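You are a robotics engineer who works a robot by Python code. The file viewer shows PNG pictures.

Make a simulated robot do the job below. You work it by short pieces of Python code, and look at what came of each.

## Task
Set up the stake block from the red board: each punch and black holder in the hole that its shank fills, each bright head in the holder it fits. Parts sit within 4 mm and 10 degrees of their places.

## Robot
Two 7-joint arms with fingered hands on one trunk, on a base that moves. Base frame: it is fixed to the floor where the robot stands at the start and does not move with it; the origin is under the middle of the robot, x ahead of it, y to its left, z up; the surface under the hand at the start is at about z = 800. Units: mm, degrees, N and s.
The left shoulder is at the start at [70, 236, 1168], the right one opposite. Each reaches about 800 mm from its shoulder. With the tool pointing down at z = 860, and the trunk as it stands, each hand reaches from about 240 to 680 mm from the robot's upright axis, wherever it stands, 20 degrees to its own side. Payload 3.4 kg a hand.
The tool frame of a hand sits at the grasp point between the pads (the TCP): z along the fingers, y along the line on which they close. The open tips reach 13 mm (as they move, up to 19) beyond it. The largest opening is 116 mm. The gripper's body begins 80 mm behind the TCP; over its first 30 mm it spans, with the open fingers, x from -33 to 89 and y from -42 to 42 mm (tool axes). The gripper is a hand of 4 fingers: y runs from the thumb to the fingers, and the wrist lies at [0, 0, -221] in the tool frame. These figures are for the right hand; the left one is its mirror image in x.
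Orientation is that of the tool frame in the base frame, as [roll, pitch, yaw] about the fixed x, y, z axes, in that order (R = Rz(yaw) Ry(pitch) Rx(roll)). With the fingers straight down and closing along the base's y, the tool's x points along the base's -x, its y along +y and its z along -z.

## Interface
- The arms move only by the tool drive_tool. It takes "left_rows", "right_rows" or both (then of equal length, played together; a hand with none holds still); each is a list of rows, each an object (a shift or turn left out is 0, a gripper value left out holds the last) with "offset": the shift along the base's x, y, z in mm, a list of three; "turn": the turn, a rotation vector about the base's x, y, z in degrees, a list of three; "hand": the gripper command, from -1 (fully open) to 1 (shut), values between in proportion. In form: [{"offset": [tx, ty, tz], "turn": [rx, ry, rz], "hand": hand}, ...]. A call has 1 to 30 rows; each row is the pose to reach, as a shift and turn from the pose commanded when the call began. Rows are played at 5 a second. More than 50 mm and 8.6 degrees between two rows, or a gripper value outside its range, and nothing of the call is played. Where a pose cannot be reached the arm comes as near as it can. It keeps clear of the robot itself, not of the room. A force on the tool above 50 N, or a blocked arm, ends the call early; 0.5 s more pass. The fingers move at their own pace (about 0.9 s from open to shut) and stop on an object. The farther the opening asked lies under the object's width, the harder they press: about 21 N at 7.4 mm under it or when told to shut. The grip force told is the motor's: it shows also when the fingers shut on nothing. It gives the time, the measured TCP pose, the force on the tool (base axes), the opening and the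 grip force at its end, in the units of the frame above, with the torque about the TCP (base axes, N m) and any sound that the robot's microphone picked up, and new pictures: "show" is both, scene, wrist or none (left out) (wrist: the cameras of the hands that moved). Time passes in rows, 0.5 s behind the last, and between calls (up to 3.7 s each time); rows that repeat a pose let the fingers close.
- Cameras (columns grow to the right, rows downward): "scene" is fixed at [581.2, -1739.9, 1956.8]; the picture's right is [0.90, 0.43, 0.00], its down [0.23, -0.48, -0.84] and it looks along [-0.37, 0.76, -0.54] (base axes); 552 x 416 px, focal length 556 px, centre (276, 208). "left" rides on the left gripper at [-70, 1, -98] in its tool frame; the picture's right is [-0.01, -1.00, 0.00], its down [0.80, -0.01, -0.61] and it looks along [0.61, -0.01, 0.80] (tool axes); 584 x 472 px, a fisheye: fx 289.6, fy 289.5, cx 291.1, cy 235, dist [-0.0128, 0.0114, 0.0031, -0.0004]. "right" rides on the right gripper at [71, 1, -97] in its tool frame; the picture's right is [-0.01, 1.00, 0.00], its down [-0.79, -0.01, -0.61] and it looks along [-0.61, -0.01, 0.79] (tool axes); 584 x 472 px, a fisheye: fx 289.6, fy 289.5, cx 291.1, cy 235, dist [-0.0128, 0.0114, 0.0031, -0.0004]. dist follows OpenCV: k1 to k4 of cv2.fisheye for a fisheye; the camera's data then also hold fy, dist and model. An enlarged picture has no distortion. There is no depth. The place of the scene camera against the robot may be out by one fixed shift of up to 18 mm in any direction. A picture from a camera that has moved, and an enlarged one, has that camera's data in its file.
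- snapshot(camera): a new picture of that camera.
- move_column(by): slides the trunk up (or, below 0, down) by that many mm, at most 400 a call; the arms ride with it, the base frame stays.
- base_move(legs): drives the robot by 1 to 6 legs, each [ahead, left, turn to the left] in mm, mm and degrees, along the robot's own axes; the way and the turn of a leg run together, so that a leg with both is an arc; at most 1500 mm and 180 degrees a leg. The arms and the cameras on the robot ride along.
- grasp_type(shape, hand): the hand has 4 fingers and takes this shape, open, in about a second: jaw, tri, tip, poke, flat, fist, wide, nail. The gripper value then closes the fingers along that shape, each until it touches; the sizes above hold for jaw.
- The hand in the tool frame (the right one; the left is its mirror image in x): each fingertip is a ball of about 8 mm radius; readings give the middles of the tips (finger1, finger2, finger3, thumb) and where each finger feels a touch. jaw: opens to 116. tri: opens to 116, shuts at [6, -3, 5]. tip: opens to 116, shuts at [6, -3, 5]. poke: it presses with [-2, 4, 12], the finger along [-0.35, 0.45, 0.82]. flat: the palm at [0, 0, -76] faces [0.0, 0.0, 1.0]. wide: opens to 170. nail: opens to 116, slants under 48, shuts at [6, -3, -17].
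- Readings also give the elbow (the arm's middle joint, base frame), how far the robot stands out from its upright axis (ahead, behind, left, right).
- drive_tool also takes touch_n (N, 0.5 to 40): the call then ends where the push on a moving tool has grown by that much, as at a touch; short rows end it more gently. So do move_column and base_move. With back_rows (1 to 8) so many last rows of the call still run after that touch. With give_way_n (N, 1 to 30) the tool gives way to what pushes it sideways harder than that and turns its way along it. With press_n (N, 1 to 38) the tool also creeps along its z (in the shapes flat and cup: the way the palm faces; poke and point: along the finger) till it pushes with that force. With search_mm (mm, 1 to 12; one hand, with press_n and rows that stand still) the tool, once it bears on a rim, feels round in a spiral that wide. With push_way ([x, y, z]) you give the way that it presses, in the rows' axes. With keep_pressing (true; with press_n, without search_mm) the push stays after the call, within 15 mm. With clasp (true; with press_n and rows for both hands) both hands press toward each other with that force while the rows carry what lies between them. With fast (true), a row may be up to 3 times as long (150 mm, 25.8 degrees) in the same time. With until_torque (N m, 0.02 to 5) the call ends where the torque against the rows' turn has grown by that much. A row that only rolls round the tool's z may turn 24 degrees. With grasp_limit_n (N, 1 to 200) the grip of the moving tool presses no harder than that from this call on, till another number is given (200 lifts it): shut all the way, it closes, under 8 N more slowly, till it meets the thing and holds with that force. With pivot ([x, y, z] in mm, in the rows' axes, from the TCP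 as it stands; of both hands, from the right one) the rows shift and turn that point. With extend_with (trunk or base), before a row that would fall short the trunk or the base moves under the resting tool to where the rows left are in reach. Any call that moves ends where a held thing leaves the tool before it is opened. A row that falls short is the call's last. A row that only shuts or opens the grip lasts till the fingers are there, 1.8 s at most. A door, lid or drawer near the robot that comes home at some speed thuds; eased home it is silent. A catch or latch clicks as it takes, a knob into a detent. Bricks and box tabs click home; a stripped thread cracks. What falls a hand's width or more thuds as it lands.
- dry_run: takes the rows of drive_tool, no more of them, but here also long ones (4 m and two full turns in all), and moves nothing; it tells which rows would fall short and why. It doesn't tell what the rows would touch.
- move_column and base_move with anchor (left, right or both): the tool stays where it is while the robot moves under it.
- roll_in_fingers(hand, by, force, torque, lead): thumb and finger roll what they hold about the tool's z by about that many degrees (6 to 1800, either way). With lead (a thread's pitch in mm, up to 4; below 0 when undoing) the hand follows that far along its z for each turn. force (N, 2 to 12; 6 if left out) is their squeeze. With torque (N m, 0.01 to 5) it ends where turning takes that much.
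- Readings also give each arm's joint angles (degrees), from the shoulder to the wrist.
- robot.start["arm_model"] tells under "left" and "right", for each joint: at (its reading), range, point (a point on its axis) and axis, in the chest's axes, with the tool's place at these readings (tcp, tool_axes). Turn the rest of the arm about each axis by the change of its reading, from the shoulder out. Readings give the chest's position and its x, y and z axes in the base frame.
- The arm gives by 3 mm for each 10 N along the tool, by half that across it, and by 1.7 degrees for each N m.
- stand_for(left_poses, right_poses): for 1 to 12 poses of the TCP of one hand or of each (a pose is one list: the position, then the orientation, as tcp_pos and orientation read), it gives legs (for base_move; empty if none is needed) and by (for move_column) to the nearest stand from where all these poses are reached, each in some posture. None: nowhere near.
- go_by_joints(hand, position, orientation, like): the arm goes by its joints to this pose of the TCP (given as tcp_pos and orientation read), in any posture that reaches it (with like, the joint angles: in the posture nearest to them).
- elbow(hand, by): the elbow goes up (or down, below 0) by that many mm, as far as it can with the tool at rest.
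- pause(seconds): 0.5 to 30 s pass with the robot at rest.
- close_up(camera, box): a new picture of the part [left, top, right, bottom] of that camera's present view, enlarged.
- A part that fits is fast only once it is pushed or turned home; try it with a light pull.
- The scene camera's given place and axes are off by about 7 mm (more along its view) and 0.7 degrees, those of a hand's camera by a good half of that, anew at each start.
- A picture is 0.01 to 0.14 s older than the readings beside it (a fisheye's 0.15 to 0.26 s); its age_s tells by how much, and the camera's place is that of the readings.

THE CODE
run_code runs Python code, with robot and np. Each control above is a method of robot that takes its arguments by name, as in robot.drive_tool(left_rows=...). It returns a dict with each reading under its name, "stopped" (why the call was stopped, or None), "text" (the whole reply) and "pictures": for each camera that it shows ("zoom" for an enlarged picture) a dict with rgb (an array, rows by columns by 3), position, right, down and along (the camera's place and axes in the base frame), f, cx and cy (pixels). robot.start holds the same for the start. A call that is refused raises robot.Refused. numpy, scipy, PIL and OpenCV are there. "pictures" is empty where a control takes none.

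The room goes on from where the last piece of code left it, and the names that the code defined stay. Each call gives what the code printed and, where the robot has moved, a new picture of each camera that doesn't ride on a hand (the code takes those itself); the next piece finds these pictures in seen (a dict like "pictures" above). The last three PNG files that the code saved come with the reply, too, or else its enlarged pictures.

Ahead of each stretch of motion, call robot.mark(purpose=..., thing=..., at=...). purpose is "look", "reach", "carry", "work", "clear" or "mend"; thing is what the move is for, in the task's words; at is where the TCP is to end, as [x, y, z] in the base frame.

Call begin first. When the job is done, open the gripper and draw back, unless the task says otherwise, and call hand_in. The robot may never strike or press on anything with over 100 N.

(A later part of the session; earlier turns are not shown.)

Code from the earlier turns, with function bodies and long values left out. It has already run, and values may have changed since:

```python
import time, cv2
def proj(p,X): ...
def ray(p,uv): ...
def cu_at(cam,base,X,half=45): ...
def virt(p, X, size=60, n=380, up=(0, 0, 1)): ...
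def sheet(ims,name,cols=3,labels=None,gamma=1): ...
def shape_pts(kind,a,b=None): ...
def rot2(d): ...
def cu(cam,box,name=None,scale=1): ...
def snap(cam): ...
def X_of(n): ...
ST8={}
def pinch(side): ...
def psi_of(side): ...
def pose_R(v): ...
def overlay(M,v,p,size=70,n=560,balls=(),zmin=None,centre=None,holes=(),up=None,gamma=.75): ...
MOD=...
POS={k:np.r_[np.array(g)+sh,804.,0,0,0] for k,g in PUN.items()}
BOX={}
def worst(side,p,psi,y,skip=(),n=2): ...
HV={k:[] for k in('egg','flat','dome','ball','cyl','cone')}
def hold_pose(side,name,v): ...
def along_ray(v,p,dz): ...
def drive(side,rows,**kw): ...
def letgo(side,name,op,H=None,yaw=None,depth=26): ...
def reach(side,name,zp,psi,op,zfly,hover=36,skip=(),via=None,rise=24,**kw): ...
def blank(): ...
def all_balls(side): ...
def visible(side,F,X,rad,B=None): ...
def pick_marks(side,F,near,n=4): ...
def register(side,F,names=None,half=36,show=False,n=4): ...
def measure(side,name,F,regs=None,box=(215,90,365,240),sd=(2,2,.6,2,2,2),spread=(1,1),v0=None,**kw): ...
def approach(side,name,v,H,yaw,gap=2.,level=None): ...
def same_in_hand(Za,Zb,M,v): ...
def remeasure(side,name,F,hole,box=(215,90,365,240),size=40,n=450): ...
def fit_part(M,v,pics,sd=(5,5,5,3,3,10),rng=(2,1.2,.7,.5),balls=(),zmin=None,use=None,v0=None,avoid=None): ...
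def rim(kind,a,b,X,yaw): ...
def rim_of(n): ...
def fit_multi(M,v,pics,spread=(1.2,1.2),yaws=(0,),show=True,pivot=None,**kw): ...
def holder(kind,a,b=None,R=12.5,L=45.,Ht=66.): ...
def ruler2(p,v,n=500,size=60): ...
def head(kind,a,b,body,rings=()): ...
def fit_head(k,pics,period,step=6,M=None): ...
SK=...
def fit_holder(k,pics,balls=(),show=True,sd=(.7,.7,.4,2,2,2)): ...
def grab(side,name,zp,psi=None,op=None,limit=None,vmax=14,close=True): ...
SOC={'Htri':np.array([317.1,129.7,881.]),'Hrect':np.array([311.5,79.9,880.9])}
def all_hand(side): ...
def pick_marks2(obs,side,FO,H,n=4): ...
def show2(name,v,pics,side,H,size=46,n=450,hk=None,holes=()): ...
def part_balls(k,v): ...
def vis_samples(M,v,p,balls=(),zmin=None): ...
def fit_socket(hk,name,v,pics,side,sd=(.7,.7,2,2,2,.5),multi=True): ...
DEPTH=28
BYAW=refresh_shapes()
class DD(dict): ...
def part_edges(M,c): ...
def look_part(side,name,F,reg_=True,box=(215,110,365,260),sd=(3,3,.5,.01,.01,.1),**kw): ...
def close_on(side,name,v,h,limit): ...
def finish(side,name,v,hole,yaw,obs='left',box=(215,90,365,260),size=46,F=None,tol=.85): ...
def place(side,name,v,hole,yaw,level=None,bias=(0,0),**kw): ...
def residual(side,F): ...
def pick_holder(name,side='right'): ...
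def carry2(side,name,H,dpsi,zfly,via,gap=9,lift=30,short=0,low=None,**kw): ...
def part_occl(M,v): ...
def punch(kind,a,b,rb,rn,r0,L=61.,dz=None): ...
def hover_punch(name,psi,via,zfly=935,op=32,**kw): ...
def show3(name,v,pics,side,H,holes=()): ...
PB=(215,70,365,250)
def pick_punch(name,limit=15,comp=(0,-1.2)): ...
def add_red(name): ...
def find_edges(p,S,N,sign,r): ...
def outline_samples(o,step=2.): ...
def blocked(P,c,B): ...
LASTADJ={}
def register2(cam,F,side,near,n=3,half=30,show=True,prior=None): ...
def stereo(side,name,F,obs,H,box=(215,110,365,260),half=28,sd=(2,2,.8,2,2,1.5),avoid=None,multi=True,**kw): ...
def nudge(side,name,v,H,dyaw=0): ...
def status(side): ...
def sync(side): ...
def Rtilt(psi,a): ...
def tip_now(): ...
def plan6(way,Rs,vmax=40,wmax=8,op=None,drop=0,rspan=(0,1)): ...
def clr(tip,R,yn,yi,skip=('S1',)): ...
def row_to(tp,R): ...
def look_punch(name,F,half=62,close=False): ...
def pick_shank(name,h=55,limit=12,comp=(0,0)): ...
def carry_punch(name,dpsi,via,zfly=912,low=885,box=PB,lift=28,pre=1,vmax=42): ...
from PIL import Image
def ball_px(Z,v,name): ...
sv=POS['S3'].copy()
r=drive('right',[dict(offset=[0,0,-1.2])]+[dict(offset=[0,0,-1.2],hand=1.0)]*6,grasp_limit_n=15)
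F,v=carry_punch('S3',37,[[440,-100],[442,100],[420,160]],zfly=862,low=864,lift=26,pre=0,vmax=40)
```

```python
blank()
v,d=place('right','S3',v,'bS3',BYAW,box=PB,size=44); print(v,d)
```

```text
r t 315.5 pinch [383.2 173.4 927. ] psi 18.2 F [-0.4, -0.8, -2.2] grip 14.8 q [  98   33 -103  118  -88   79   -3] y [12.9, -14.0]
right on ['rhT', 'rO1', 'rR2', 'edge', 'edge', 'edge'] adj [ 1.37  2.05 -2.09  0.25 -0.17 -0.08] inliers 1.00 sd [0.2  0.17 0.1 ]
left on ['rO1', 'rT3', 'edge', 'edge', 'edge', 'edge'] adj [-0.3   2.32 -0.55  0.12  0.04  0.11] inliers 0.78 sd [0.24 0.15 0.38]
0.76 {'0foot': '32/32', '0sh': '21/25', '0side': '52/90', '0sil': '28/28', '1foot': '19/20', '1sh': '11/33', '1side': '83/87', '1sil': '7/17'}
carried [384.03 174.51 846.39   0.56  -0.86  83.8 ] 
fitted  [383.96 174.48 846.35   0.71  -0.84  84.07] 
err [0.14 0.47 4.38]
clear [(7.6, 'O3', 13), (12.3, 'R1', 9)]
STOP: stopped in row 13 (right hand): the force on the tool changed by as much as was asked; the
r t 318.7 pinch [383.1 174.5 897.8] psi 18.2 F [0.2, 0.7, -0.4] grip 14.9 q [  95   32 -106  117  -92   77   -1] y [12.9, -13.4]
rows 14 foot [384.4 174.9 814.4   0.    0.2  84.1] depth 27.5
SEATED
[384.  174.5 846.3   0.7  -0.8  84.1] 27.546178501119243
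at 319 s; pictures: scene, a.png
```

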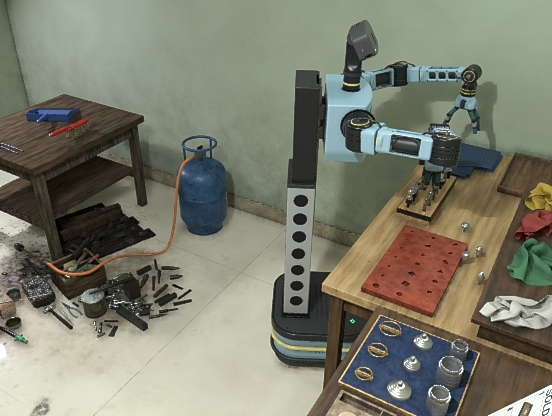

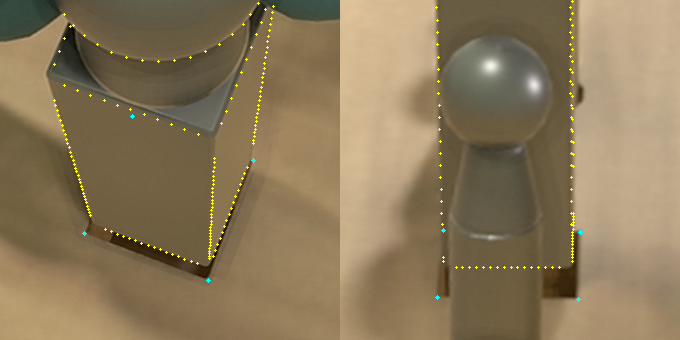

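```python
blank()
p=pinch('right'); ps=psi_of('right')
F=letgo('right','S3',27,X_of('bS3'),BYAW,DEPTH)
for k in ['ball','cyl','cone','dome','flat','egg']: print(k,{a:(np.round(np.array(b,float),1).tolist() if isinstance(b,(np.ndarray,float,list)) else b) for a,b in MOD[k].items()},len(HV[k]))
print(SK,SOC)
```

```text
r t 319.9 pinch [383.  174.9 897.3] psi 18.2 F [-0.1, 0.4, -0.2] grip 0.1 q [  95   32 -106  117  -93   77   -1] y [20.2, -22.5]
ball {'kind': 'round', 'a': 7.6, 'b': None, 'L': 16.0, 'prof': [[16.0, 9.0], [19.5, 9.0], [23.3, 6.6], [24.7, 7.0], [26.3, 8.7], [28.1, 10.2], [30.2, 11.2], [32.4, 11.8], [34.7, 12.0], [37.0, 11.7], [39.3, 11.0], [41.3, 9.9], [43.1, 8.4], [44.5, 6.6], [45.6, 4.5], [46.3, 2.3], [46.5, 0.0]], 'rings': [[16.0, 9.0]], 'step': 0.6} 5
cyl {'kind': 'hex', 'a': 11, 'b': None, 'L': 16.0, 'prof': [[16.0, 9.0], [19.5, 9.0], [23.3, 6.6], [23.5, 13.0], [39.0, 13.0], [41.0, 11.0], [42.0, 0.0]], 'rings': [[16.0, 9.0], [23.5, 13.0]], 'step': 0.6} 5
cone {'kind': 'dia', 'a': 13, 'b': 7.6, 'L': 16.0, 'prof': [[16.0, 9.0], [19.5, 9.0], [23.3, 6.6], [23.5, 12.0], [28.5, 12.0], [49.0, 1.8], [50.0, 0.0]], 'rings': [[16.0, 9.0], [23.5, 12.0]], 'step': 0.6} 6
dome {'kind': 'rect', 'a': 7.6, 'b': None, 'L': 16.0, 'prof': [[16.0, 9.0], [19.5, 9.0], [23.3, 6.6], [24.2, 11.6], [25.7, 12.9], [27.3, 13.7], [28.9, 14.0], [30.6, 13.7], [32.2, 13.0], [33.7, 11.7], [35.0, 9.9], [36.1, 7.8], [36.8, 5.4], [37.3, 2.7], [37.5, 0.0]], 'rings': [[16.0, 9.0]], 'step': 0.6} 5
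flat {'kind': 'tri', 'a': 10.5, 'b': None, 'L': 16.0, 'prof': [[16.0, 9.0], [19.5, 9.0], [23.3, 6.6], [38.0, 14.0], [39.4, 14.0], [40.0, 13.4]], 'rings': [[16.0, 9.0], [39.4, 14.0]], 'step': 0.6} 3
egg {'kind': 'rect', 'a': 11, 'b': 5.4, 'L': 16.0, 'prof': [[16.0, 9.0], [19.5, 9.0], [23.3, 6.6], [29.0, 9.2], [36.0, 10.0], [44.0, 8.6], [50.0, 5.0], [51.5, 0.0]], 'rings': [[16.0, 9.0]], 'step': 0.6} 4
{'Hhex': ('hex', 11.98, None, 90), 'Htri': ('tri', 12, None, 0), 'Hrect': ('rect', 11.6, 5.9, 0), 'Hdia': ('dia', 14.6, 9, 0), 'Hsq': ('rect', 8.3, None, 0), 'Hround': ('round', 8.3, None, 0)} {'Htri': array([316.6, 131.8, 878.9]), 'Hrect': array([311.5,  81.5, 880.3])}
at 320 s; pictures: scene, a.png
```

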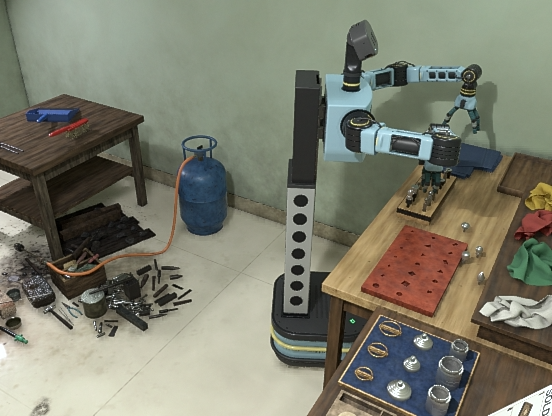

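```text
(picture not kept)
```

```python
ims=[]
for k in ['dome','cone','cyl','ball']:
    print(k,[(np.round(p['position']).tolist(), round(float(np.linalg.norm(np.array(p['position'])-POS[k][:3]))), round(p['f'])) for p in HV[k]])
    row=[overlay(MOD[k],POS[k],p,size=62,n=260) for p in HV[k]][-5:]
    ims+=row
sheet(ims,'a.png',5)
```

```text
dome [([582.0, -1734.0, 1942.0], 2135, 6666), ([581.0, 182.0, 1203.0], 424, 1401), ([555.0, 50.0, 985.0], 190, 1554), ([582.0, -1734.0, 1942.0], 2135, 8889), ([474.0, 186.0, 886.0], 156, 1069)]
cone [([582.0, -1734.0, 1942.0], 1902, 6666), ([581.0, 182.0, 1203.0], 568, 363), ([368.0, -145.0, 1184.0], 463, 2008), ([555.0, 50.0, 985.0], 329, 1185), ([642.0, -275.0, 992.0], 205, 1489), ([640.0, -270.0, 960.0], 173, 1241)]
cyl [([582.0, -1734.0, 1942.0], 1976, 6666), ([581.0, 182.0, 1203.0], 508, 827), ([368.0, -145.0, 1184.0], 428, 2002), ([555.0, 50.0, 985.0], 255, 1542), ([642.0, -275.0, 992.0], 262, 1536)]
ball [([582.0, -1734.0, 1942.0], 2018, 6666), ([581.0, 182.0, 1203.0], 478, 864), ([368.0, -145.0, 1184.0], 451, 1987), ([555.0, 50.0, 985.0], 225, 1301), ([642.0, -275.0, 992.0], 286, 894)]
at 320 s; pictures: a.png
```

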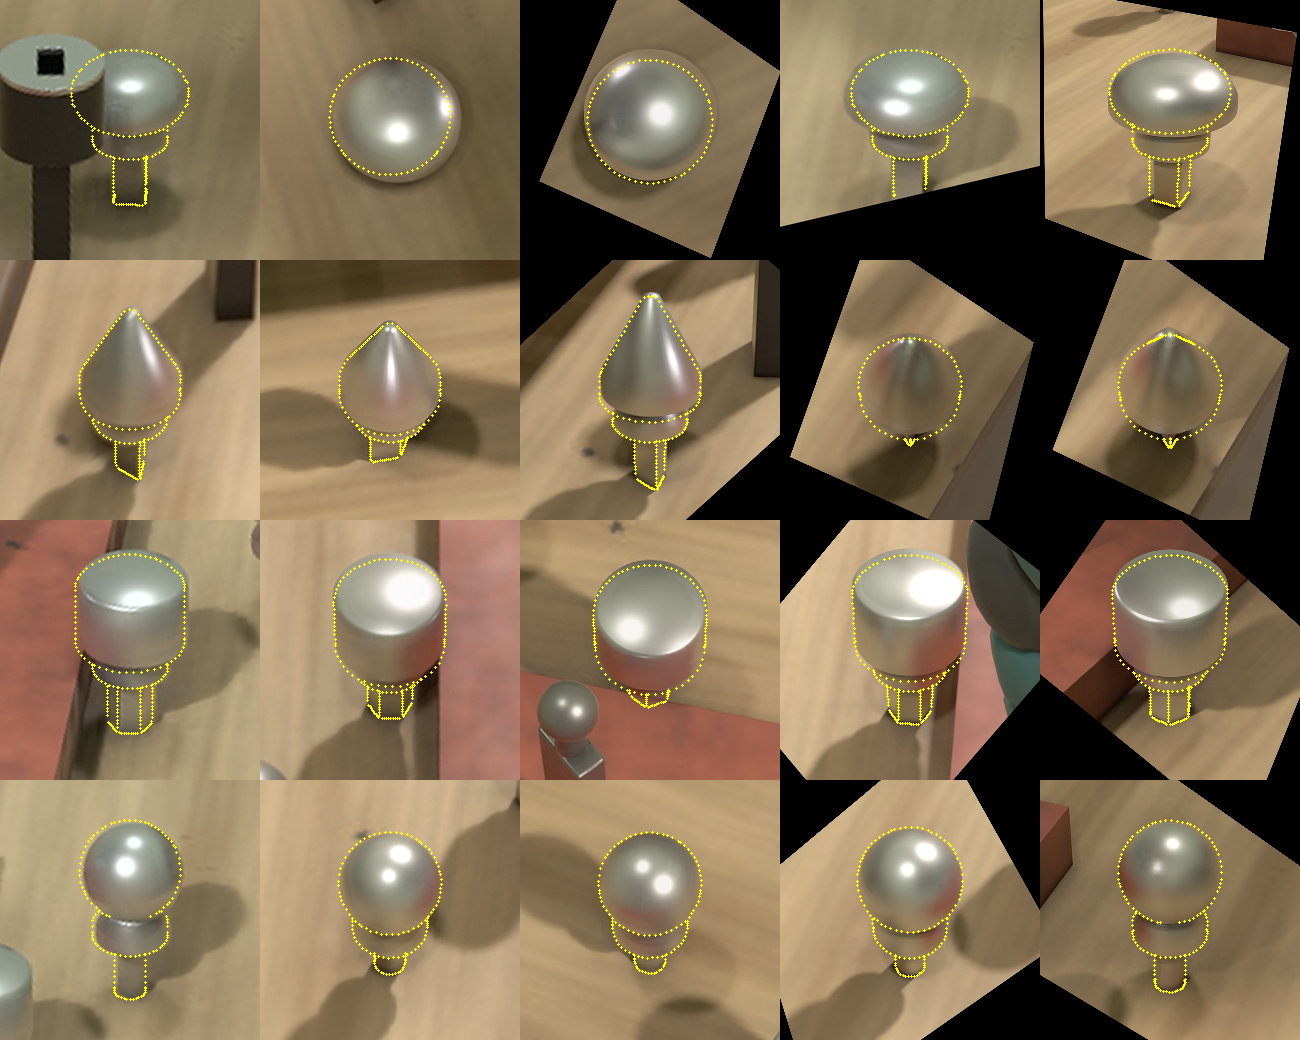

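```python
blank()
FO=snap('left'); register2('left',FO,'right',np.array([400,200,842.]),half=24,prior=LASTADJ['left'])
ims=[]
for k in ['dome','ball','cyl','cone']:
    try:
        p=cu_at('left',FO,POS[k][:3]+[0,0,22],34); HV[k].append(p); ims.append(overlay(MOD[k],POS[k],p,size=62,n=420))
    except Exception as e: print(k,e)
p=HV['dome'][4]; w=virt(p,POS['dome'][:3]+[0,0,20],50,840); 
Image.fromarray((255*(w['rgb']/255.)**.75).astype(np.uint8)).save('b.png')
sheet(ims,'a.png',4)
```

```text
left on ['rO1', 'rT3', 'edge', 'edge', 'edge', 'edge'] adj [ 0.04  2.4  -0.56  0.11 -0.01  0.07] inliers 0.82 sd [0.35 0.16 0.35]
at 320 s; pictures: b.png, a.png
```

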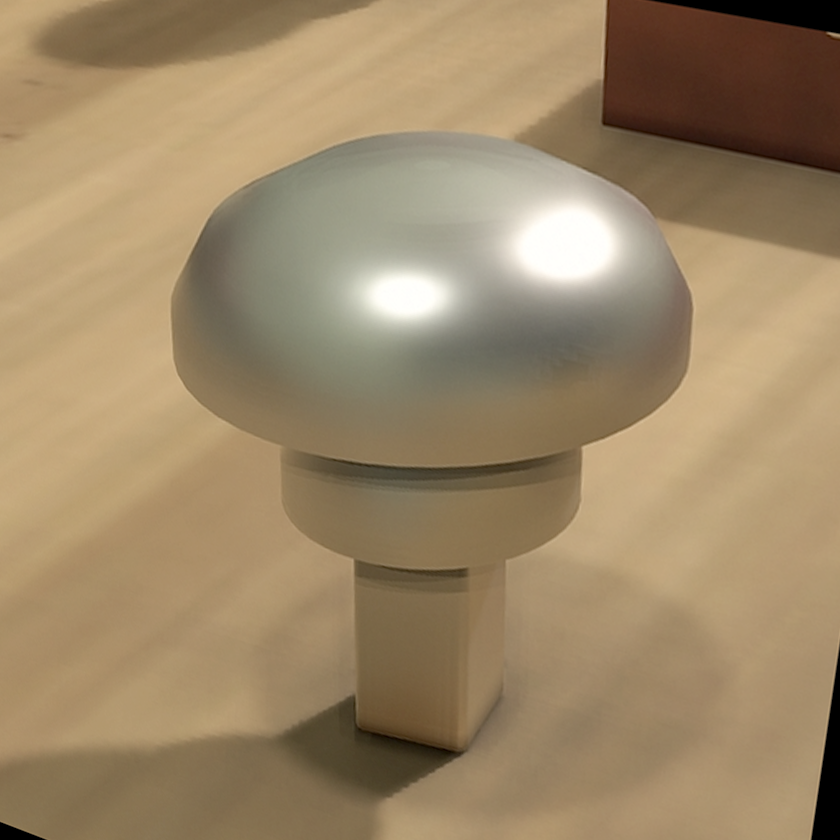

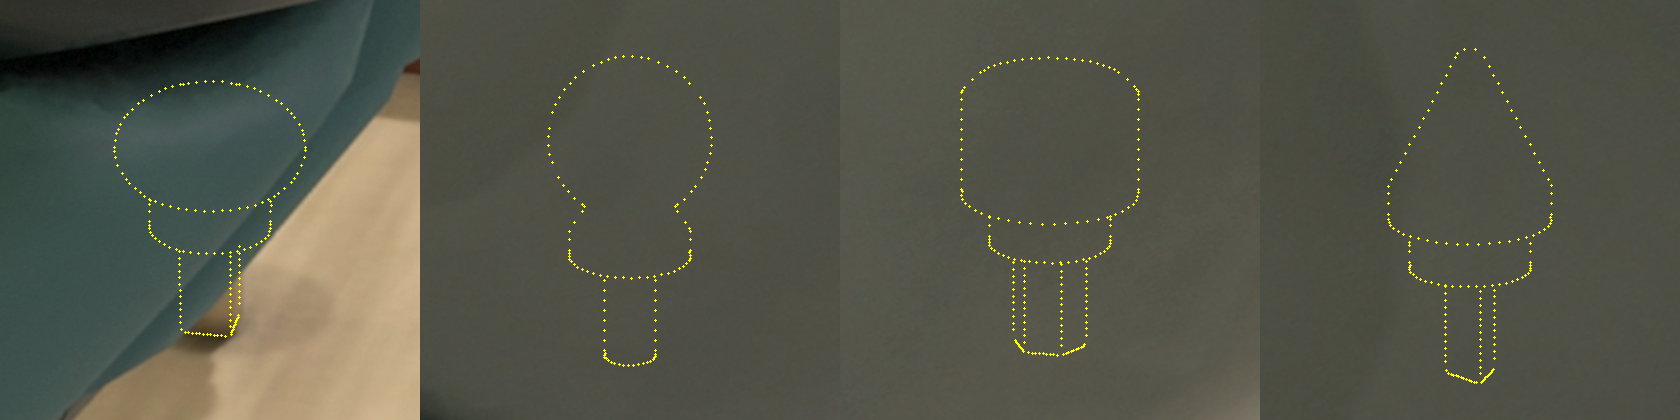

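```python
for k in ['dome','ball','cyl','cone']: HV[k].pop()
def newmod(k,prof,rings,a=None):
    M={x:y for x,y in MOD[k].items() if not x.startswith('_')}; M['prof']=prof; M['rings']=rings
    if a: M['a']=a
    return M
print(MOD['dome'].keys())
M=newmod('dome',[(16,9),(19.5,9),(23.3,6.6),(23.5,15),(26.5,15),(31.5,12.6),(35.5,7),(37,0.01)],[(16,9),(23.5,15)],7.1)
POS['dome'][5]=4
w=fit_head('dome',[HV['dome'][4],HV['dome'][0],HV['dome'][1],HV['dome'][2]],90,M=M); print(w)
w1,_,info=fit_part(M,w,[HV['dome'][4]],sd=(.7,.7,.3,.01,.01,5),rng=(1.5,.8,.5,.4)); print(w1,info)
M2=newmod('cyl',[(16,9),(19.5,9),(23.3,6.6),(23.5,13),(40.5,13),(41.5,12),(42,0.01)],[(16,9),(23.5,13)])
w2=fit_head('cyl',HV['cyl'][1:],60,M=M2); print(w2)
sheet([overlay(M,w1,HV['dome'][4],size=50,n=500),overlay(M,w,HV['dome'][0],size=50,n=500),overlay(M2,w2,HV['cyl'][3],size=56,n=500),overlay(M2,w2,HV['cyl'][4],size=56,n=500)],'a.png',2)
```

```text
dict_keys(['kind', 'a', 'b', 'L', 'prof', 'rings', 'step'])
dome rect axis [524.85  69.04 799.43] [('0.56', np.float64(4.1)), ('0.55', np.float64(4.0)), ('0.54', np.float64(3.7)), ('0.51', np.float64(89.8)), ('0.43', np.float64(15.0))]
[525.2  69.1 798.6  -0.   -0.    4.1]
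[525.   69.8 798.9   0.   -0.    5.1] {'0foot': '22/23', '0ring': '8/50', '0side': '27/32', '0sil': '21/46'}
cyl hex axis [ 552.81 -123.62  798.55] [('0.65', np.float64(57.9)), ('0.63', np.float64(57.8)), ('0.63', np.float64(56.8)), ('0.63', np.float64(56.8)), ('0.59', np.float64(58.6))]
[ 552.9 -123.7  798.7    0.    -0.    -2.1]
at 320 s; pictures: a.png
```

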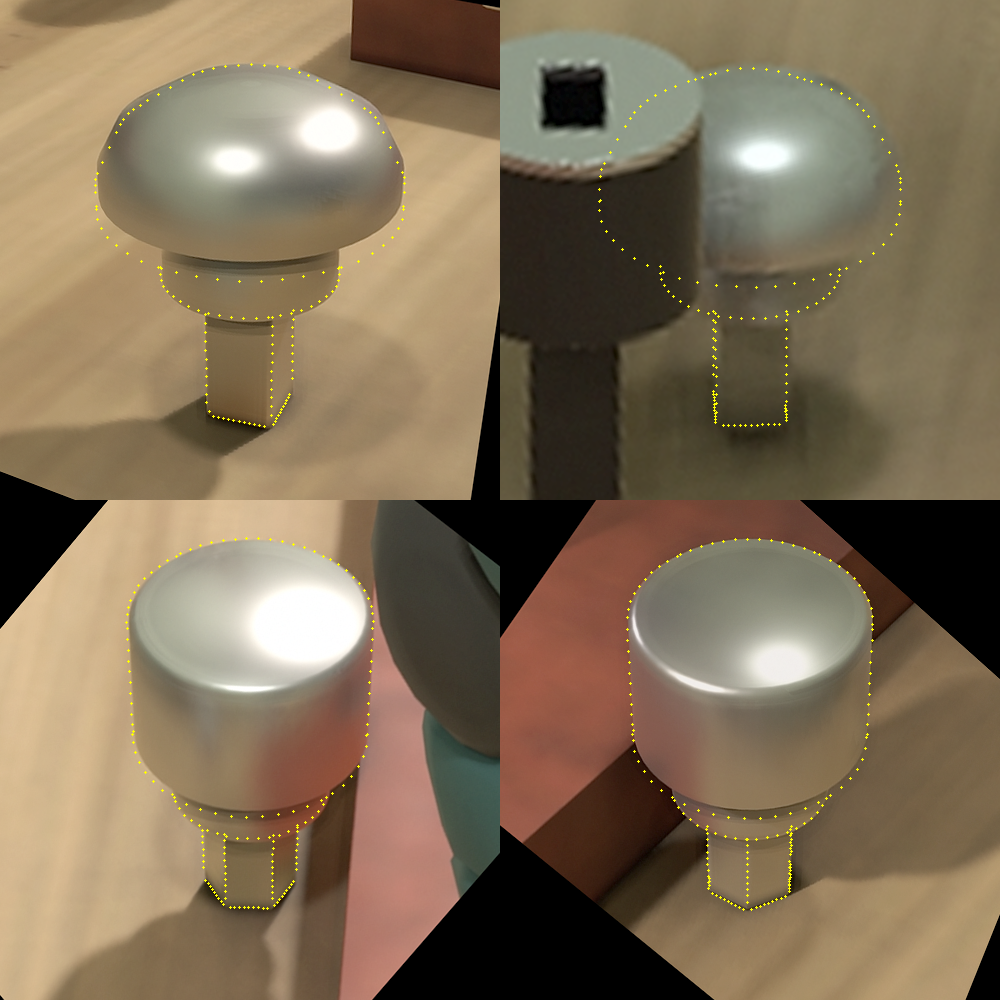

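```python
MOD['dome']=newmod('dome',[(16,9),(19.5,9),(23.3,6.6),(25.7,6.6),(25.8,15),(28.8,15),(33,12.6),(36,7),(37.2,0.01)],[(16,9),(25.8,15)],7.1)
MOD['cyl']=newmod('cyl',[(16,9),(19.5,9),(23.3,6.6),(24.4,6.6),(24.5,12.9),(40.2,12.9),(41.2,12),(41.7,0.01)],[(16,9),(24.5,12.9)])
MOD['cone']=newmod('cone',[(16,9),(19.5,9),(23.3,6.6),(24.4,6.6),(24.5,12),(28.5,12),(49.5,1.8),(50.5,0.01)],[(16,9),(24.5,12)])
w1,_,info=fit_part(MOD['dome'],w1,[HV['dome'][4]],sd=(.7,.7,.3,.01,.01,5),rng=(1.5,.8,.5,.4)); print(w1,info)
w=fit_head('dome',[HV['dome'][4],HV['dome'][0],HV['dome'][1],HV['dome'][2]],90); POS['dome']=w
w2=fit_head('cyl',HV['cyl'][1:],60); POS['cyl']=w2
w3=fit_head('cone',HV['cone'][2:],180); POS['cone']=w3; print(w,w2,w3)
sheet([overlay(MOD['dome'],w1,HV['dome'][4],size=50,n=400),overlay(MOD['cyl'],w2,HV['cyl'][4],size=56,n=400),overlay(MOD['cone'],w3,HV['cone'][3],size=62,n=400)],'a.png',3)
for k,hk,h,r in [('cone','Hdia',26.5,12),('dome','Hsq',27.3,15),('ball','Hround',34,12),('cyl','Hhex',34,13)]:
    print(k,[(ps,worst('right',[*POS[hk][:2],864+h+5],ps,r+8+3,(k,),n=1)) for ps in (-66,-56,-46,-36,-26,-16,-6,4,14,24,34,44,54)])
    print('  pick',[(ps,worst('right',[*POS[k][:2],798+h+5],ps,r+8+7,(k,),n=1)) for ps in (-120,-100,-80,-60,-40,-20,0,20,40,60)])
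print(BOX)
```

```text
[525.3  69.  798.2  -0.    0.    4.8] {'0foot': '20/23', '0ring': '47/50', '0side': '28/32', '0sil': '43/49'}
dome rect axis [525.2   68.93 798.12] [('0.66', np.float64(5.5)), ('0.66', np.float64(5.7)), ('0.65', np.float64(5.2)), ('0.64', np.float64(5.6)), ('0.64', np.float64(6.1))]
cyl hex axis [ 552.83 -123.63  798.84] [('0.65', np.float64(57.2)), ('0.64', np.float64(56.7)), ('0.63', np.float64(56.8)), ('0.63', np.float64(56.8)), ('0.62', np.float64(56.7))]
cone dia axis [ 613.28 -214.11  799.08] [('0.61', np.float64(111.3)), ('0.54', np.float64(116.4)), ('0.54', np.float64(116.9)), ('0.54', np.float64(112.9)), ('0.49', np.float64(113.4))]
[525.4  68.9 798.2  -0.   -0.    5.5] [ 552.8 -123.6  798.9    0.     0.    -2.8] [ 613.3 -214.   798.3    0.     0.   111.3]
cone [(-66, [(-10.7, 'O2')]), (-56, [(-9.6, 'O2')]), (-46, [(-3.4, 'O2')]), (-36, [(4.1, 'Hsq')]), (-26, [(4.3, 'Hdia')]), (-16, [(4.3, 'Hdia')]), (-6, [(4.0, 'O2')]), (4, [(4.3, 'Hdia')]), (14, [(4.3, 'Hdia')]), (24, [(4.1, 'Hsq')]), (34, [(-1.2, 'O1')]), (44, [(-7.6, 'O1')]), (54, [(-8.7, 'O1')])]
  pick [(-120, [(-6.5, 'shelf')]), (-100, [(-6.5, 'shelf')]), (-80, [(-6.5, 'shelf')]), (-60, [(-6.5, 'shelf')]), (-40, [(-2.6, 'shelf')]), (-20, [(5.8, 'shelf')]), (0, [(9.6, 'shelf')]), (20, [(0.7, 'shelf')]), (40, [(-6.2, 'shelf')]), (60, [(-6.5, 'shelf')])]
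dome [(-66, [(3.3, 'Hround')]), (-56, [(3.3, 'Hround')]), (-46, [(3.5, 'Hround')]), (-36, [(6.6, 'Hsq')]), (-26, [(6.6, 'Hsq')]), (-16, [(6.6, 'Hsq')]), (-6, [(5.3, 'S1')]), (4, [(6.6, 'Hsq')]), (14, [(6.6, 'Hsq')]), (24, [(4.6, 'S1')]), (34, [(-2.8, 'S1')]), (44, [(-9.7, 'S1')]), (54, [(-8.9, 'S1')])]
  pick [(-120, [(19.3, 'table')]), (-100, [(19.3, 'table')]), (-80, [(19.3, 'table')]), (-60, [(19.3, 'table')]), (-40, [(19.3, 'table')]), (-20, [(19.3, 'table')]), (0, [(19.3, 'table')]), (20, [(19.3, 'table')]), (40, [(19.3, 'table')]), (60, [(19.3, 'table')])]
ball [(-66, [(-8.9, 'S2')]), (-56, [(-5.7, 'S2')]), (-46, [(0.5, 'S2')]), (-36, [(7.6, 'S2')]), (-26, [(11.1, 'Hround')]), (-16, [(9.9, 'S2')]), (-6, [(9.1, 'S2')]), (4, [(10.0, 'S2')]), (14, [(11.1, 'Hround')]), (24, [(11.1, 'Hround')]), (34, [(10.7, 'Hsq')]), (44, [(10.0, 'Hsq')]), (54, [(10.0, 'Hsq')])]
  pick [(-120, [(12.6, 'shelf')]), (-100, [(13.3, 'red')]), (-80, [(7.4, 'red')]), (-60, [(5.9, 'red')]), (-40, [(5.9, 'red')]), (-20, [(5.9, 'red')]), (0, [(-1.0, 'cyl')]), (20, [(-5.6, 'cyl')]), (40, [(3.7, 'cyl')]), (60, [(4.6, 'cyl')])]
cyl [(-66, [(11.5, 'Hhex')]), (-56, [(5.8, 'S2')]), (-46, [(1.6, 'S2')]), (-36, [(0.7, 'S2')]), (-26, [(3.9, 'S2')]), (-16, [(7.7, 'S2')]), (-6, [(8.7, 'O2')]), (4, [(7.7, 'S2')]), (14, [(4.3, 'S2')]), (24, [(0.8, 'S2')]), (34, [(0.5, 'O2')]), (44, [(-5.8, 'O2')]), (54, [(-8.9, 'O2')])]
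  pick [(-120, [(5.7, 'ball')]), (-100, [(-0.2, 'ball')]), (-80, [(-4.2, 'ball')]), (-60, [(5.9, 'red')]), (-40, [(5.9, 'red')]), (-20, [(5.9, 'red')]), (0, [(5.9, 'red')]), (20, [(5.9, 'red')]), (40, [(5.9, 'red')]), (60, [(5.9, 'red')])]
{'block': (array([358.3, 226.9]), np.float64(83.93410565477203), 180, 64, 841.9660254974402), 'red': (array([ 416.2, -220.6]), 84.1, 204, 114, 818.0659501218466), 'table': (array([500,   0]), 84, 900, 500, 797.9660254974402), 'shelf': (array([869.1,  21. ]), 84.1, 450, 210, 823)}
at 320 s; pictures: a.png
```

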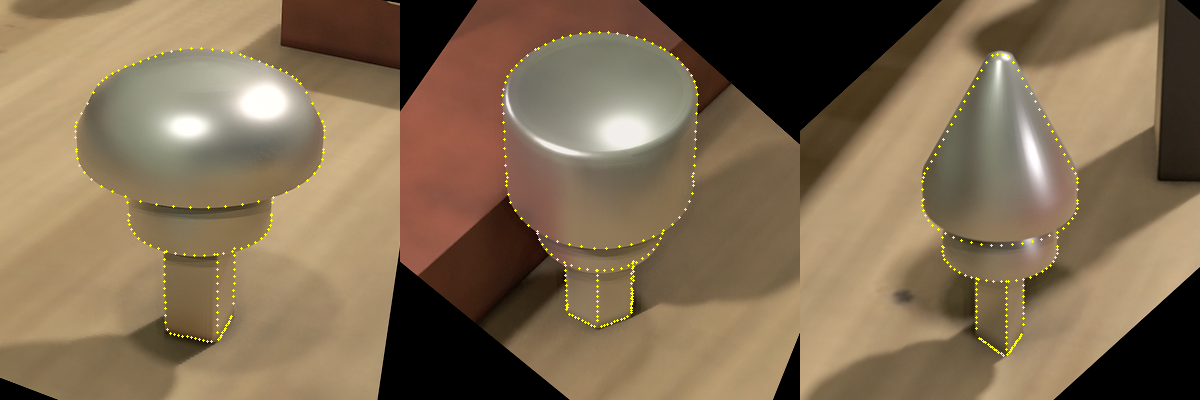

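```python
blank()
POS['cone'][5]=114
print([(ps,worst('right',[*POS['cone'][:2],798+25.5+5],ps,26,('cone',),n=2)) for ps in (-8,-2,4,10)])
reach('right','cone',798+25.5+5,2,38,935,hover=38,via=[[500,-20]],vmax=48,rise=28,dry=True)
```

```text
[(-8, [(11.4, 'shelf'), (17.5, 'table')]), (-2, [(10.6, 'shelf'), (17.5, 'table')]), (4, [(7.9, 'shelf'), (17.5, 'table')]), (10, [(5.2, 'shelf'), (17.5, 'table')])]
18 rows; clear [(3.2, 'S3', 0), (17.5, 'O3', 3), (20.7, 'cone', 16), (33.0, 'T1', 3)]
at 320 s; pictures: scene, a.png
```

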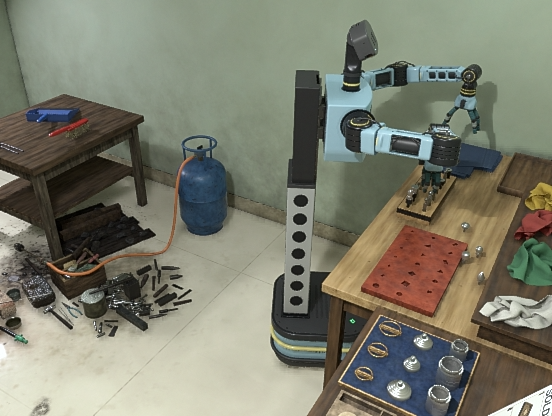

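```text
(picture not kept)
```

```python
z=robot.close_up(camera='scene',box=[430,200,552,300]); Image.fromarray(z['pictures']['zoom']['rgb']).save('a.png')
```

```text
at 320 s; pictures: a.png
```

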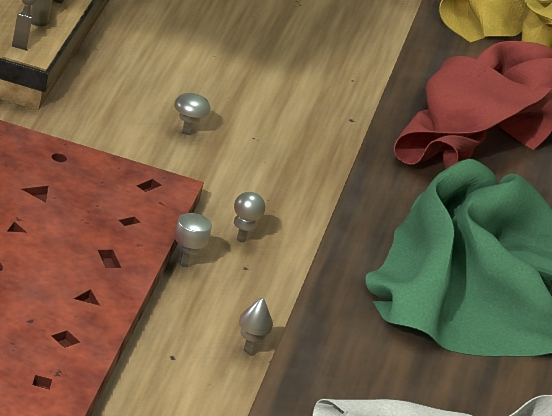

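```python
blank()
F=reach('right','cone',798+25.5+5,2,38,935,hover=38,via=[[500,-20]],vmax=48,rise=28)
register2('right',F,'right',POS['cone'],n=4)
p=cu_at('right',F,POS['cone'][:3]+[0,0,24],42); HV['cone'].append(p); B=[(b[:3],b[3]) for b in all_hand('right')]
v=fit_multi(MOD['cone'],POS['cone'],[p],sd=(2,2,.4,.01,.01,4),spread=(1,1),balls=B)
sheet([overlay(MOD['cone'],v,p,size=60,n=560,balls=B)],'a.png',1)
```

```text
18 rows; clear [(3.2, 'S3', 0), (17.5, 'O3', 3), (20.7, 'cone', 16), (33.0, 'T1', 3)]
r t 324.4 pinch [ 613.9 -214.7  866.8] psi 2.0 F [0.5, -0.5, -0.5] grip 0.0 q [  90   79 -106   83  -87   74  -67] y [27.9, -26.5]
right on ['rT2', 'rO2', 'rT1', 'rS3'] adj [ 1.89  0.53  0.57  0.02 -0.12 -0.03] inliers 0.98 sd [0.34 0.26 0.38]
0.92 [ 613.06 -214.38  798.97    0.      0.    114.  ]
{'0ring': '21/22', '0sil': '34/38'}
at 324 s; pictures: scene, a.png
```

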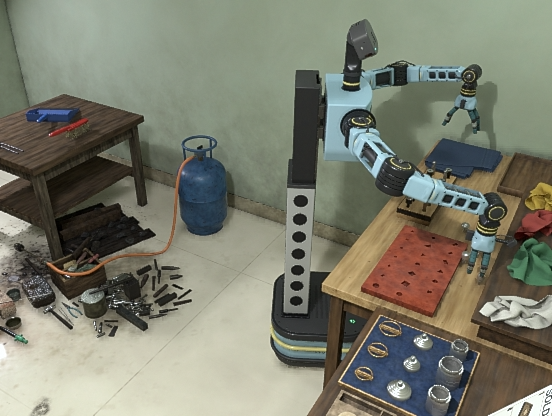

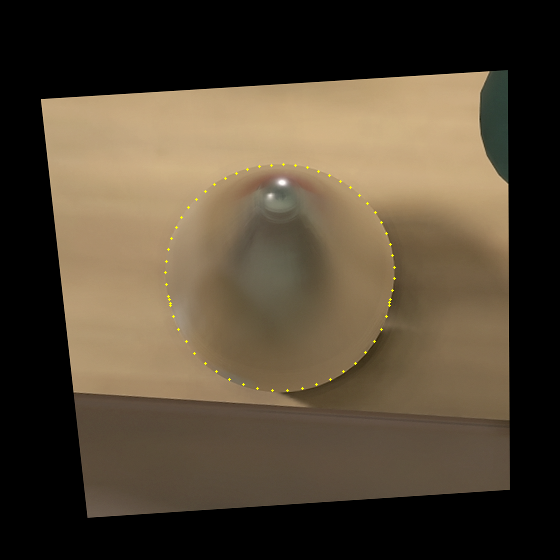

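```python
blank()
POS['cone'][:2]=v[:2]; POS['cone'][2]=798.2
F=grab('right','cone',798.2+26+5,close=False,limit=None)
register2('right',F,'right',POS['cone'],n=4)
v,Z,B=look_part('right','cone',F,reg_=False,box=(215,100,365,270)); print(v,ST8['right_fingertips'])
sheet([overlay(MOD['cone'],v,Z,size=56,n=460,balls=B)],'a.png',1)
```

```text
clear [(8.9, 'shelf', 4)]
r t 325.8 pinch [ 614.9 -212.3  827.6] psi 2.0 F [-0.2, 0.2, 0.5] grip 0.1 q [  85   76 -108   80  -87   68  -67] y [27.9, -26.5]
[]
right on ['rT2', 'rR3'] adj [ 0.56  2.33 -0.73 -0.05 -0.01  0.  ] inliers 1.00 sd [0.42 0.4  0.41]
0.69 [ 613.54 -214.28  799.11    0.      0.    114.  ]
{'0foot': '1/7', '0ring': '11/29', '0side': '0/2', '0sil': '53/56'}
axis - pinch (tool axes) [0.07 1.38 0.  ] height of tips over foot 25.5
[ 613.5 -214.3  799.1    0.     0.   114. ] [[19.0, 27.9, 4.9], [-18.8, 25.9, 5.1], [-19.1, -26.2, 4.6], [19.5, -26.5, 5.5]]
at 326 s; pictures: scene, a.png
```

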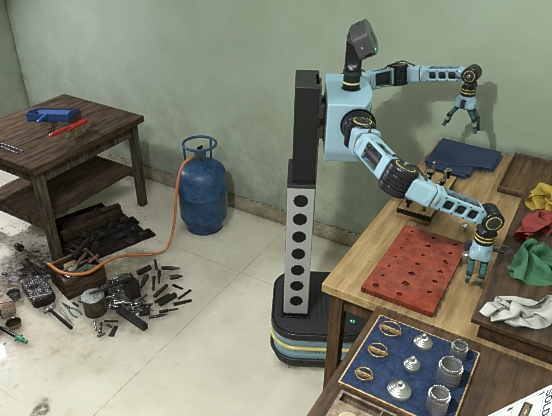

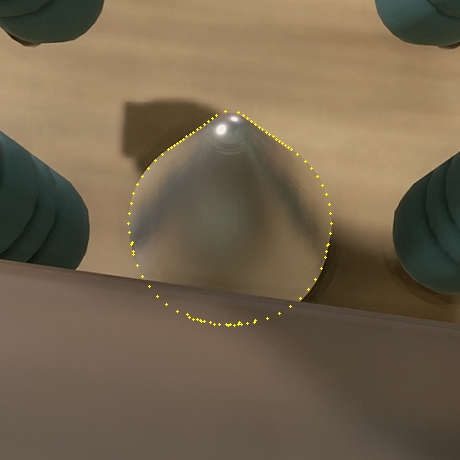

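```python
blank()
pA=HV['cone'][-1]; vA=POS['cone'].copy(); vA[:3]=[613.06,-214.38,798.97]
wA=virt(pA,vA[:3]+[0,0,25.25],60,560); wB=virt(Z,v[:3]+[0,0,25.25],56,460)
def plane(w,a,b):
    d=ray(w,np.array([a,b],float)); n=np.cross(d[0],d[1]); n/=np.linalg.norm(n); return n,n@np.array(w['position'])
n1,d1=plane(wA,(75,393),(508,420)); n2,d2=plane(wB,(0,262),(459,323))
for y in (-260,-214,-170): print(y,np.linalg.solve(np.array([n1,n2,[0,1,0]]),[d1,d2,y]))
```

```text
-260 [ 631.1 -260.   860.3]
-214 [ 636.5 -214.   862.6]
-170 [ 641.6 -170.   864.7]
at 326 s; pictures: a.png
```

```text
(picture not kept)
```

```python
blank()
c,yaw,a,b,zt=BOX['shelf']; q=(np.array([636.5,-214])-c)@rot2(yaw); print(q,b)
BOX['shelf']=(c,yaw,a,abs(q[1]),865)
print(worst('right',pinch('right'),psi_of('right'),27,('cone',),n=3))
F=close_on('right','cone',v,25.6,13)
register2('right',F,'right',POS['cone'],n=4)
POS['cone']=v
v,Z,B=look_part('right','cone',F,reg_=False,box=(215,100,365,270),sd=(1,1,.7,2,2,.1)); print(v,ST8['right_fingertips'])
sheet([overlay(MOD['cone'],v,Z,size=56,n=460,balls=B)],'a.png',1)
```

```text
[-257.7  207.3] 210
[(5.4, 'shelf'), (18.7, 'table'), (26.8, 'cyl')]
r t 328.4 pinch [ 613.2 -212.4  828.1] psi 1.9 F [-0.3, -0.7, -0.1] grip 8.6 q [  85   76 -108   80  -87   68  -67] y [15.1, -14.5]
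['right_touch: [[20.4, 10.4, 1.5], -, -, [20.4, -9.6, 1.5]]']
right on ['rT2', 'rR2'] adj [ 1.71  0.5   0.7  -0.05  0.   -0.05] inliers 1.00 sd [0.43 0.4  0.31]
0.78 [ 611.65 -214.2   799.76    4.27    1.31  114.  ]
0.76 [ 611.69 -214.11  799.79    4.17    1.01  114.  ]
{'0ring': '5/17', '0sil': '42/43'}
axis - pinch (tool axes) [ 1.   -0.39  0.06] height of tips over foot 23.1
[ 611.6 -214.2  799.8    4.3    1.3  114. ] [[19.4, 15.1, 3.9], [-19.0, 5.7, 2.8], [-19.4, -6.2, 3.1], [19.8, -14.5, 3.9]]
at 328 s; pictures: scene, a.png
```

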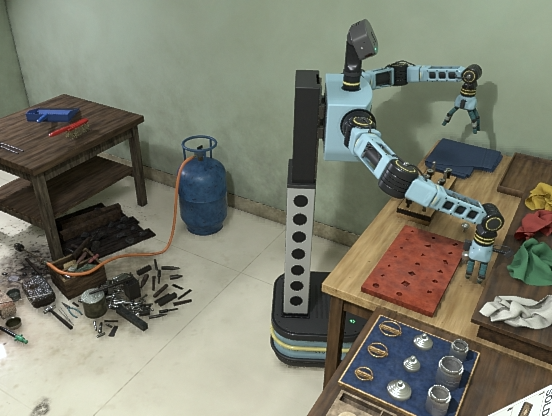

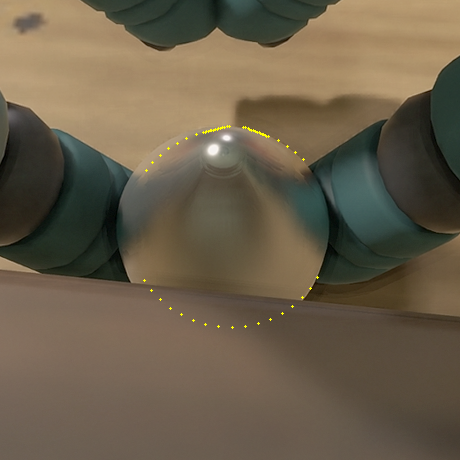

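```python
blank()
F=snap('right'); print(ST8['time_s'],ST8['right_fingertips'],ST8['right_gripper_force'],ST8.get('right_touch'))
register2('right',F,'right',POS['cone'],n=4)
Z=cu('right',(215,100,365,270)); Image.fromarray(Z['rgb']).save('b.png')
zs=robot.close_up(camera='scene',box=[462,250,502,290])['pictures']['zoom']; Image.fromarray(zs['rgb']).save('c.png')
B=[(b[:3],b[3]) for b in all_hand('right')]
u=v.copy(); u[2]+=1; u[3]=0;u[4]=0
print(pose_R(v)@[0,0,1])
v2=fit_multi(MOD['cone'],v,[Z],sd=(2,2,2,6,6,.1),spread=(1,1),balls=B); print(v2)
sheet([overlay(MOD['cone'],v2,Z,size=56,n=460,balls=B)],'a.png',1)
```

```text
328.4 [[19.4, 15.1, 3.9], [-19.0, 5.7, 2.8], [-19.4, -6.2, 3.1], [19.8, -14.5, 3.9]] 8.6 [[20.4, 10.4, 1.5], None, None, [20.4, -9.6, 1.5]]
right on ['rT2', 'rR2'] adj [ 1.69  0.52  0.72 -0.04  0.   -0.05] inliers 1.00 sd [0.43 0.4  0.31]
[0.1 0.  1. ]
0.80 [ 611.54 -214.58  799.88    4.56    2.23  114.  ]
0.79 [ 611.16 -215.12  799.7     5.07    3.57  114.  ]
{'0ring': '6/17', '0sil': '42/43'}
[ 611.5 -214.6  799.9    4.6    2.2  114. ]
at 328 s; pictures: b.png, c.png, a.png
```

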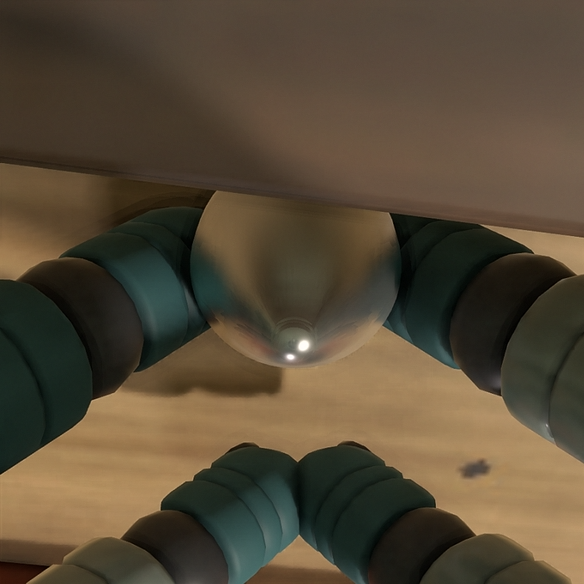

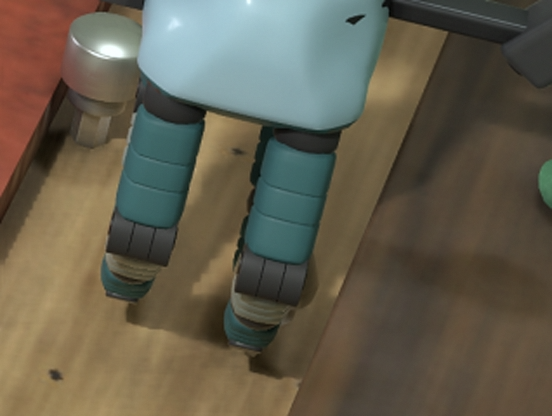

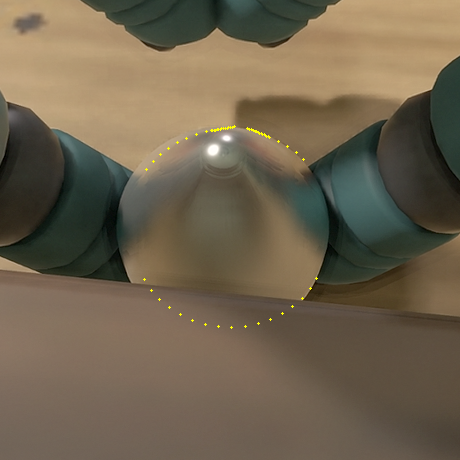

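```python
blank()
v=v2.copy(); v[2]=801.0; v[3]=5.0; v[4]=1.0; v[:2]=[611.6,-214.2]; POS['cone']=v; hold_pose('right','cone',v)
Hs=np.r_[POS['Hdia'][:2],880.]
carry2('right','cone',Hs,-30,868,[[560,-60,868],[480,170,884],[440,255,900]],gap=10,lift=34,low=903,vmax=42,turn_span=(.2,.93),dry=True)
```

```text
21 rows; clear [(7.1, 'shelf', 0), (10.0, 'held-Hdia', 19), (22.8, 'O2', 19), (23.2, 'held-shelf', 2)]
at 328 s; pictures: scene, a.png
```

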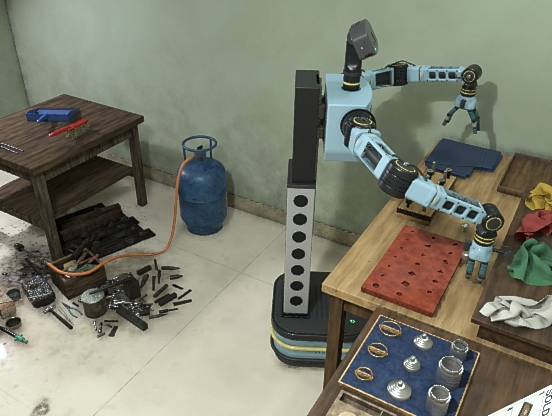

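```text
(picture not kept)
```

```python
blank()
F=carry2('right','cone',Hs,-30,868,[[560,-60,868],[480,170,884],[440,255,900]],gap=10,lift=34,low=903,vmax=42,turn_span=(.2,.93))
print(ST8['right_fingertips'],ST8.get('right_touch'))
v,pics=stereo('right','cone',F,'left',Hs,box=(215,100,365,270),sd=(2.5,2.5,2,4,4,5),half=30)
top=fit_socket('Hdia','cone',v,pics,'right')
show2('cone',v,pics,'right',top+[0,0,10],size=70,n=560)
```

```text
21 rows; clear [(7.1, 'shelf', 0), (10.0, 'held-Hdia', 19), (22.8, 'O2', 19), (23.2, 'held-shelf', 2)]
r t 333.6 pinch [396.  273.  917.8] psi -28.0 F [-0.6, 0.5, -0.7] grip 12.9 q [  95   10 -101   91  -86   79   39] y [14.2, -13.3]
[[19.0, 14.2, 4.2], [-18.2, 5.7, 3.8], [-19.3, -5.0, 4.1], [19.4, -13.3, 4.0]] [[19.3, 9.0, 2.1], None, None, [20.6, -9.1, 2.2]]
right on ['edge', 'edge', 'edge'] adj [ 1.02  0.46 -0.98  0.    0.04 -0.  ] inliers 1.00 sd [0.66 0.35 0.28]
left on ['edge', 'edge', 'edge'] adj [ 0.1   1.07 -0.37  0.16  0.    0.03] inliers 1.00 sd [0.51 0.45 0.39]
0.78 [396.97 271.44 895.37   5.74  -4.32  83.49]
0.78 [397.02 271.51 895.38   5.63  -4.47  84.22]
{'0ring': '20/20', '0sil': '24/24', '1foot': '19/24', '1ring': '13/19', '1side': '10/19', '1sil': '16/24'}
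carried [395.23 272.09 892.03   4.36  -1.36  84.08] 
fitted  [396.97 271.44 895.37   5.74  -4.32  83.49] 
err [ 2.64 -1.8  15.37]
0.82 [394.32 273.61 814.66   0.38  -0.29  83.93]
0.69 [394.27 273.13 813.85   0.3    0.3   83.93]
{'0ring': '40/45', '0sil': '26/26', '1ring': '40/58', '1sil': '22/28'}
Hdia top [394.76 273.28 880.66]
at 334 s; pictures: scene, a.png
```

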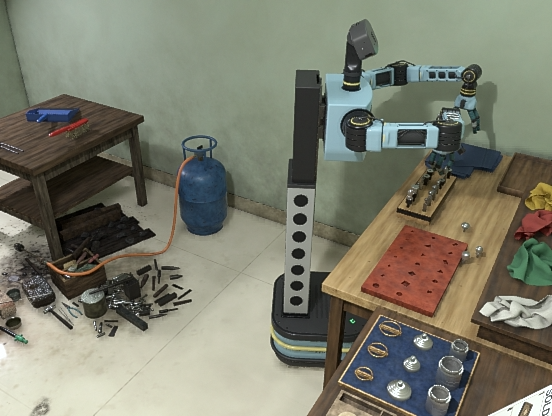

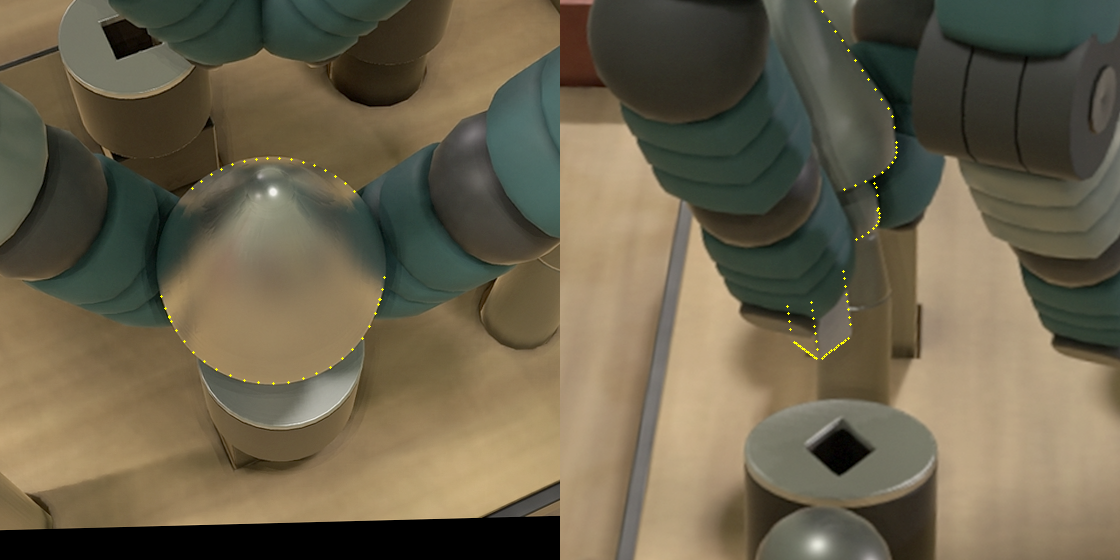

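```python
blank()
def mk(im,w,X,col=(255,0,0)):
    for u in proj(w,np.atleast_2d(X)): cv2.circle(im,(int(round(u[0])),int(round(u[1]))),2,col,-1)
def show_head(name,v,pics,top,hk,size=(34,36),n=560):
    B=[(b[:3],b[3]) for b in all_hand('right')]; ims=[]; Rm=pose_R(v)
    for p,c,s in zip(pics,[v[:3]+Rm@[0,0,28],(v[:3]+top)/2+[0,0,3]],size):
        im=overlay(MOD[name],v,p,n=n,size=s,centre=c,balls=B); w=virt(p,c,s,n)
        if name=='cone':
            t=np.arange(12)*np.pi/6; mk(im,w,v[:3]+np.c_[1.9*np.cos(t),1.9*np.sin(t),np.full(12,49.3)]@Rm.T)
        kind,a,b,dy=SK[hk]; Q=shape_pts(kind,a,b)@rot2(POS[hk][5]+dy).T; t=np.arange(24)*np.pi/12; Q=np.r_[Q,12.2*np.c_[np.cos(t),np.sin(t)]]
        mk(im,w,np.c_[Q,np.zeros(len(Q))]+top,(0,255,255)); ims.append(im)
    sheet(ims,'a.png',2)
show_head('cone',v,pics,top,'Hdia')
```

```text
at 334 s; pictures: a.png
```

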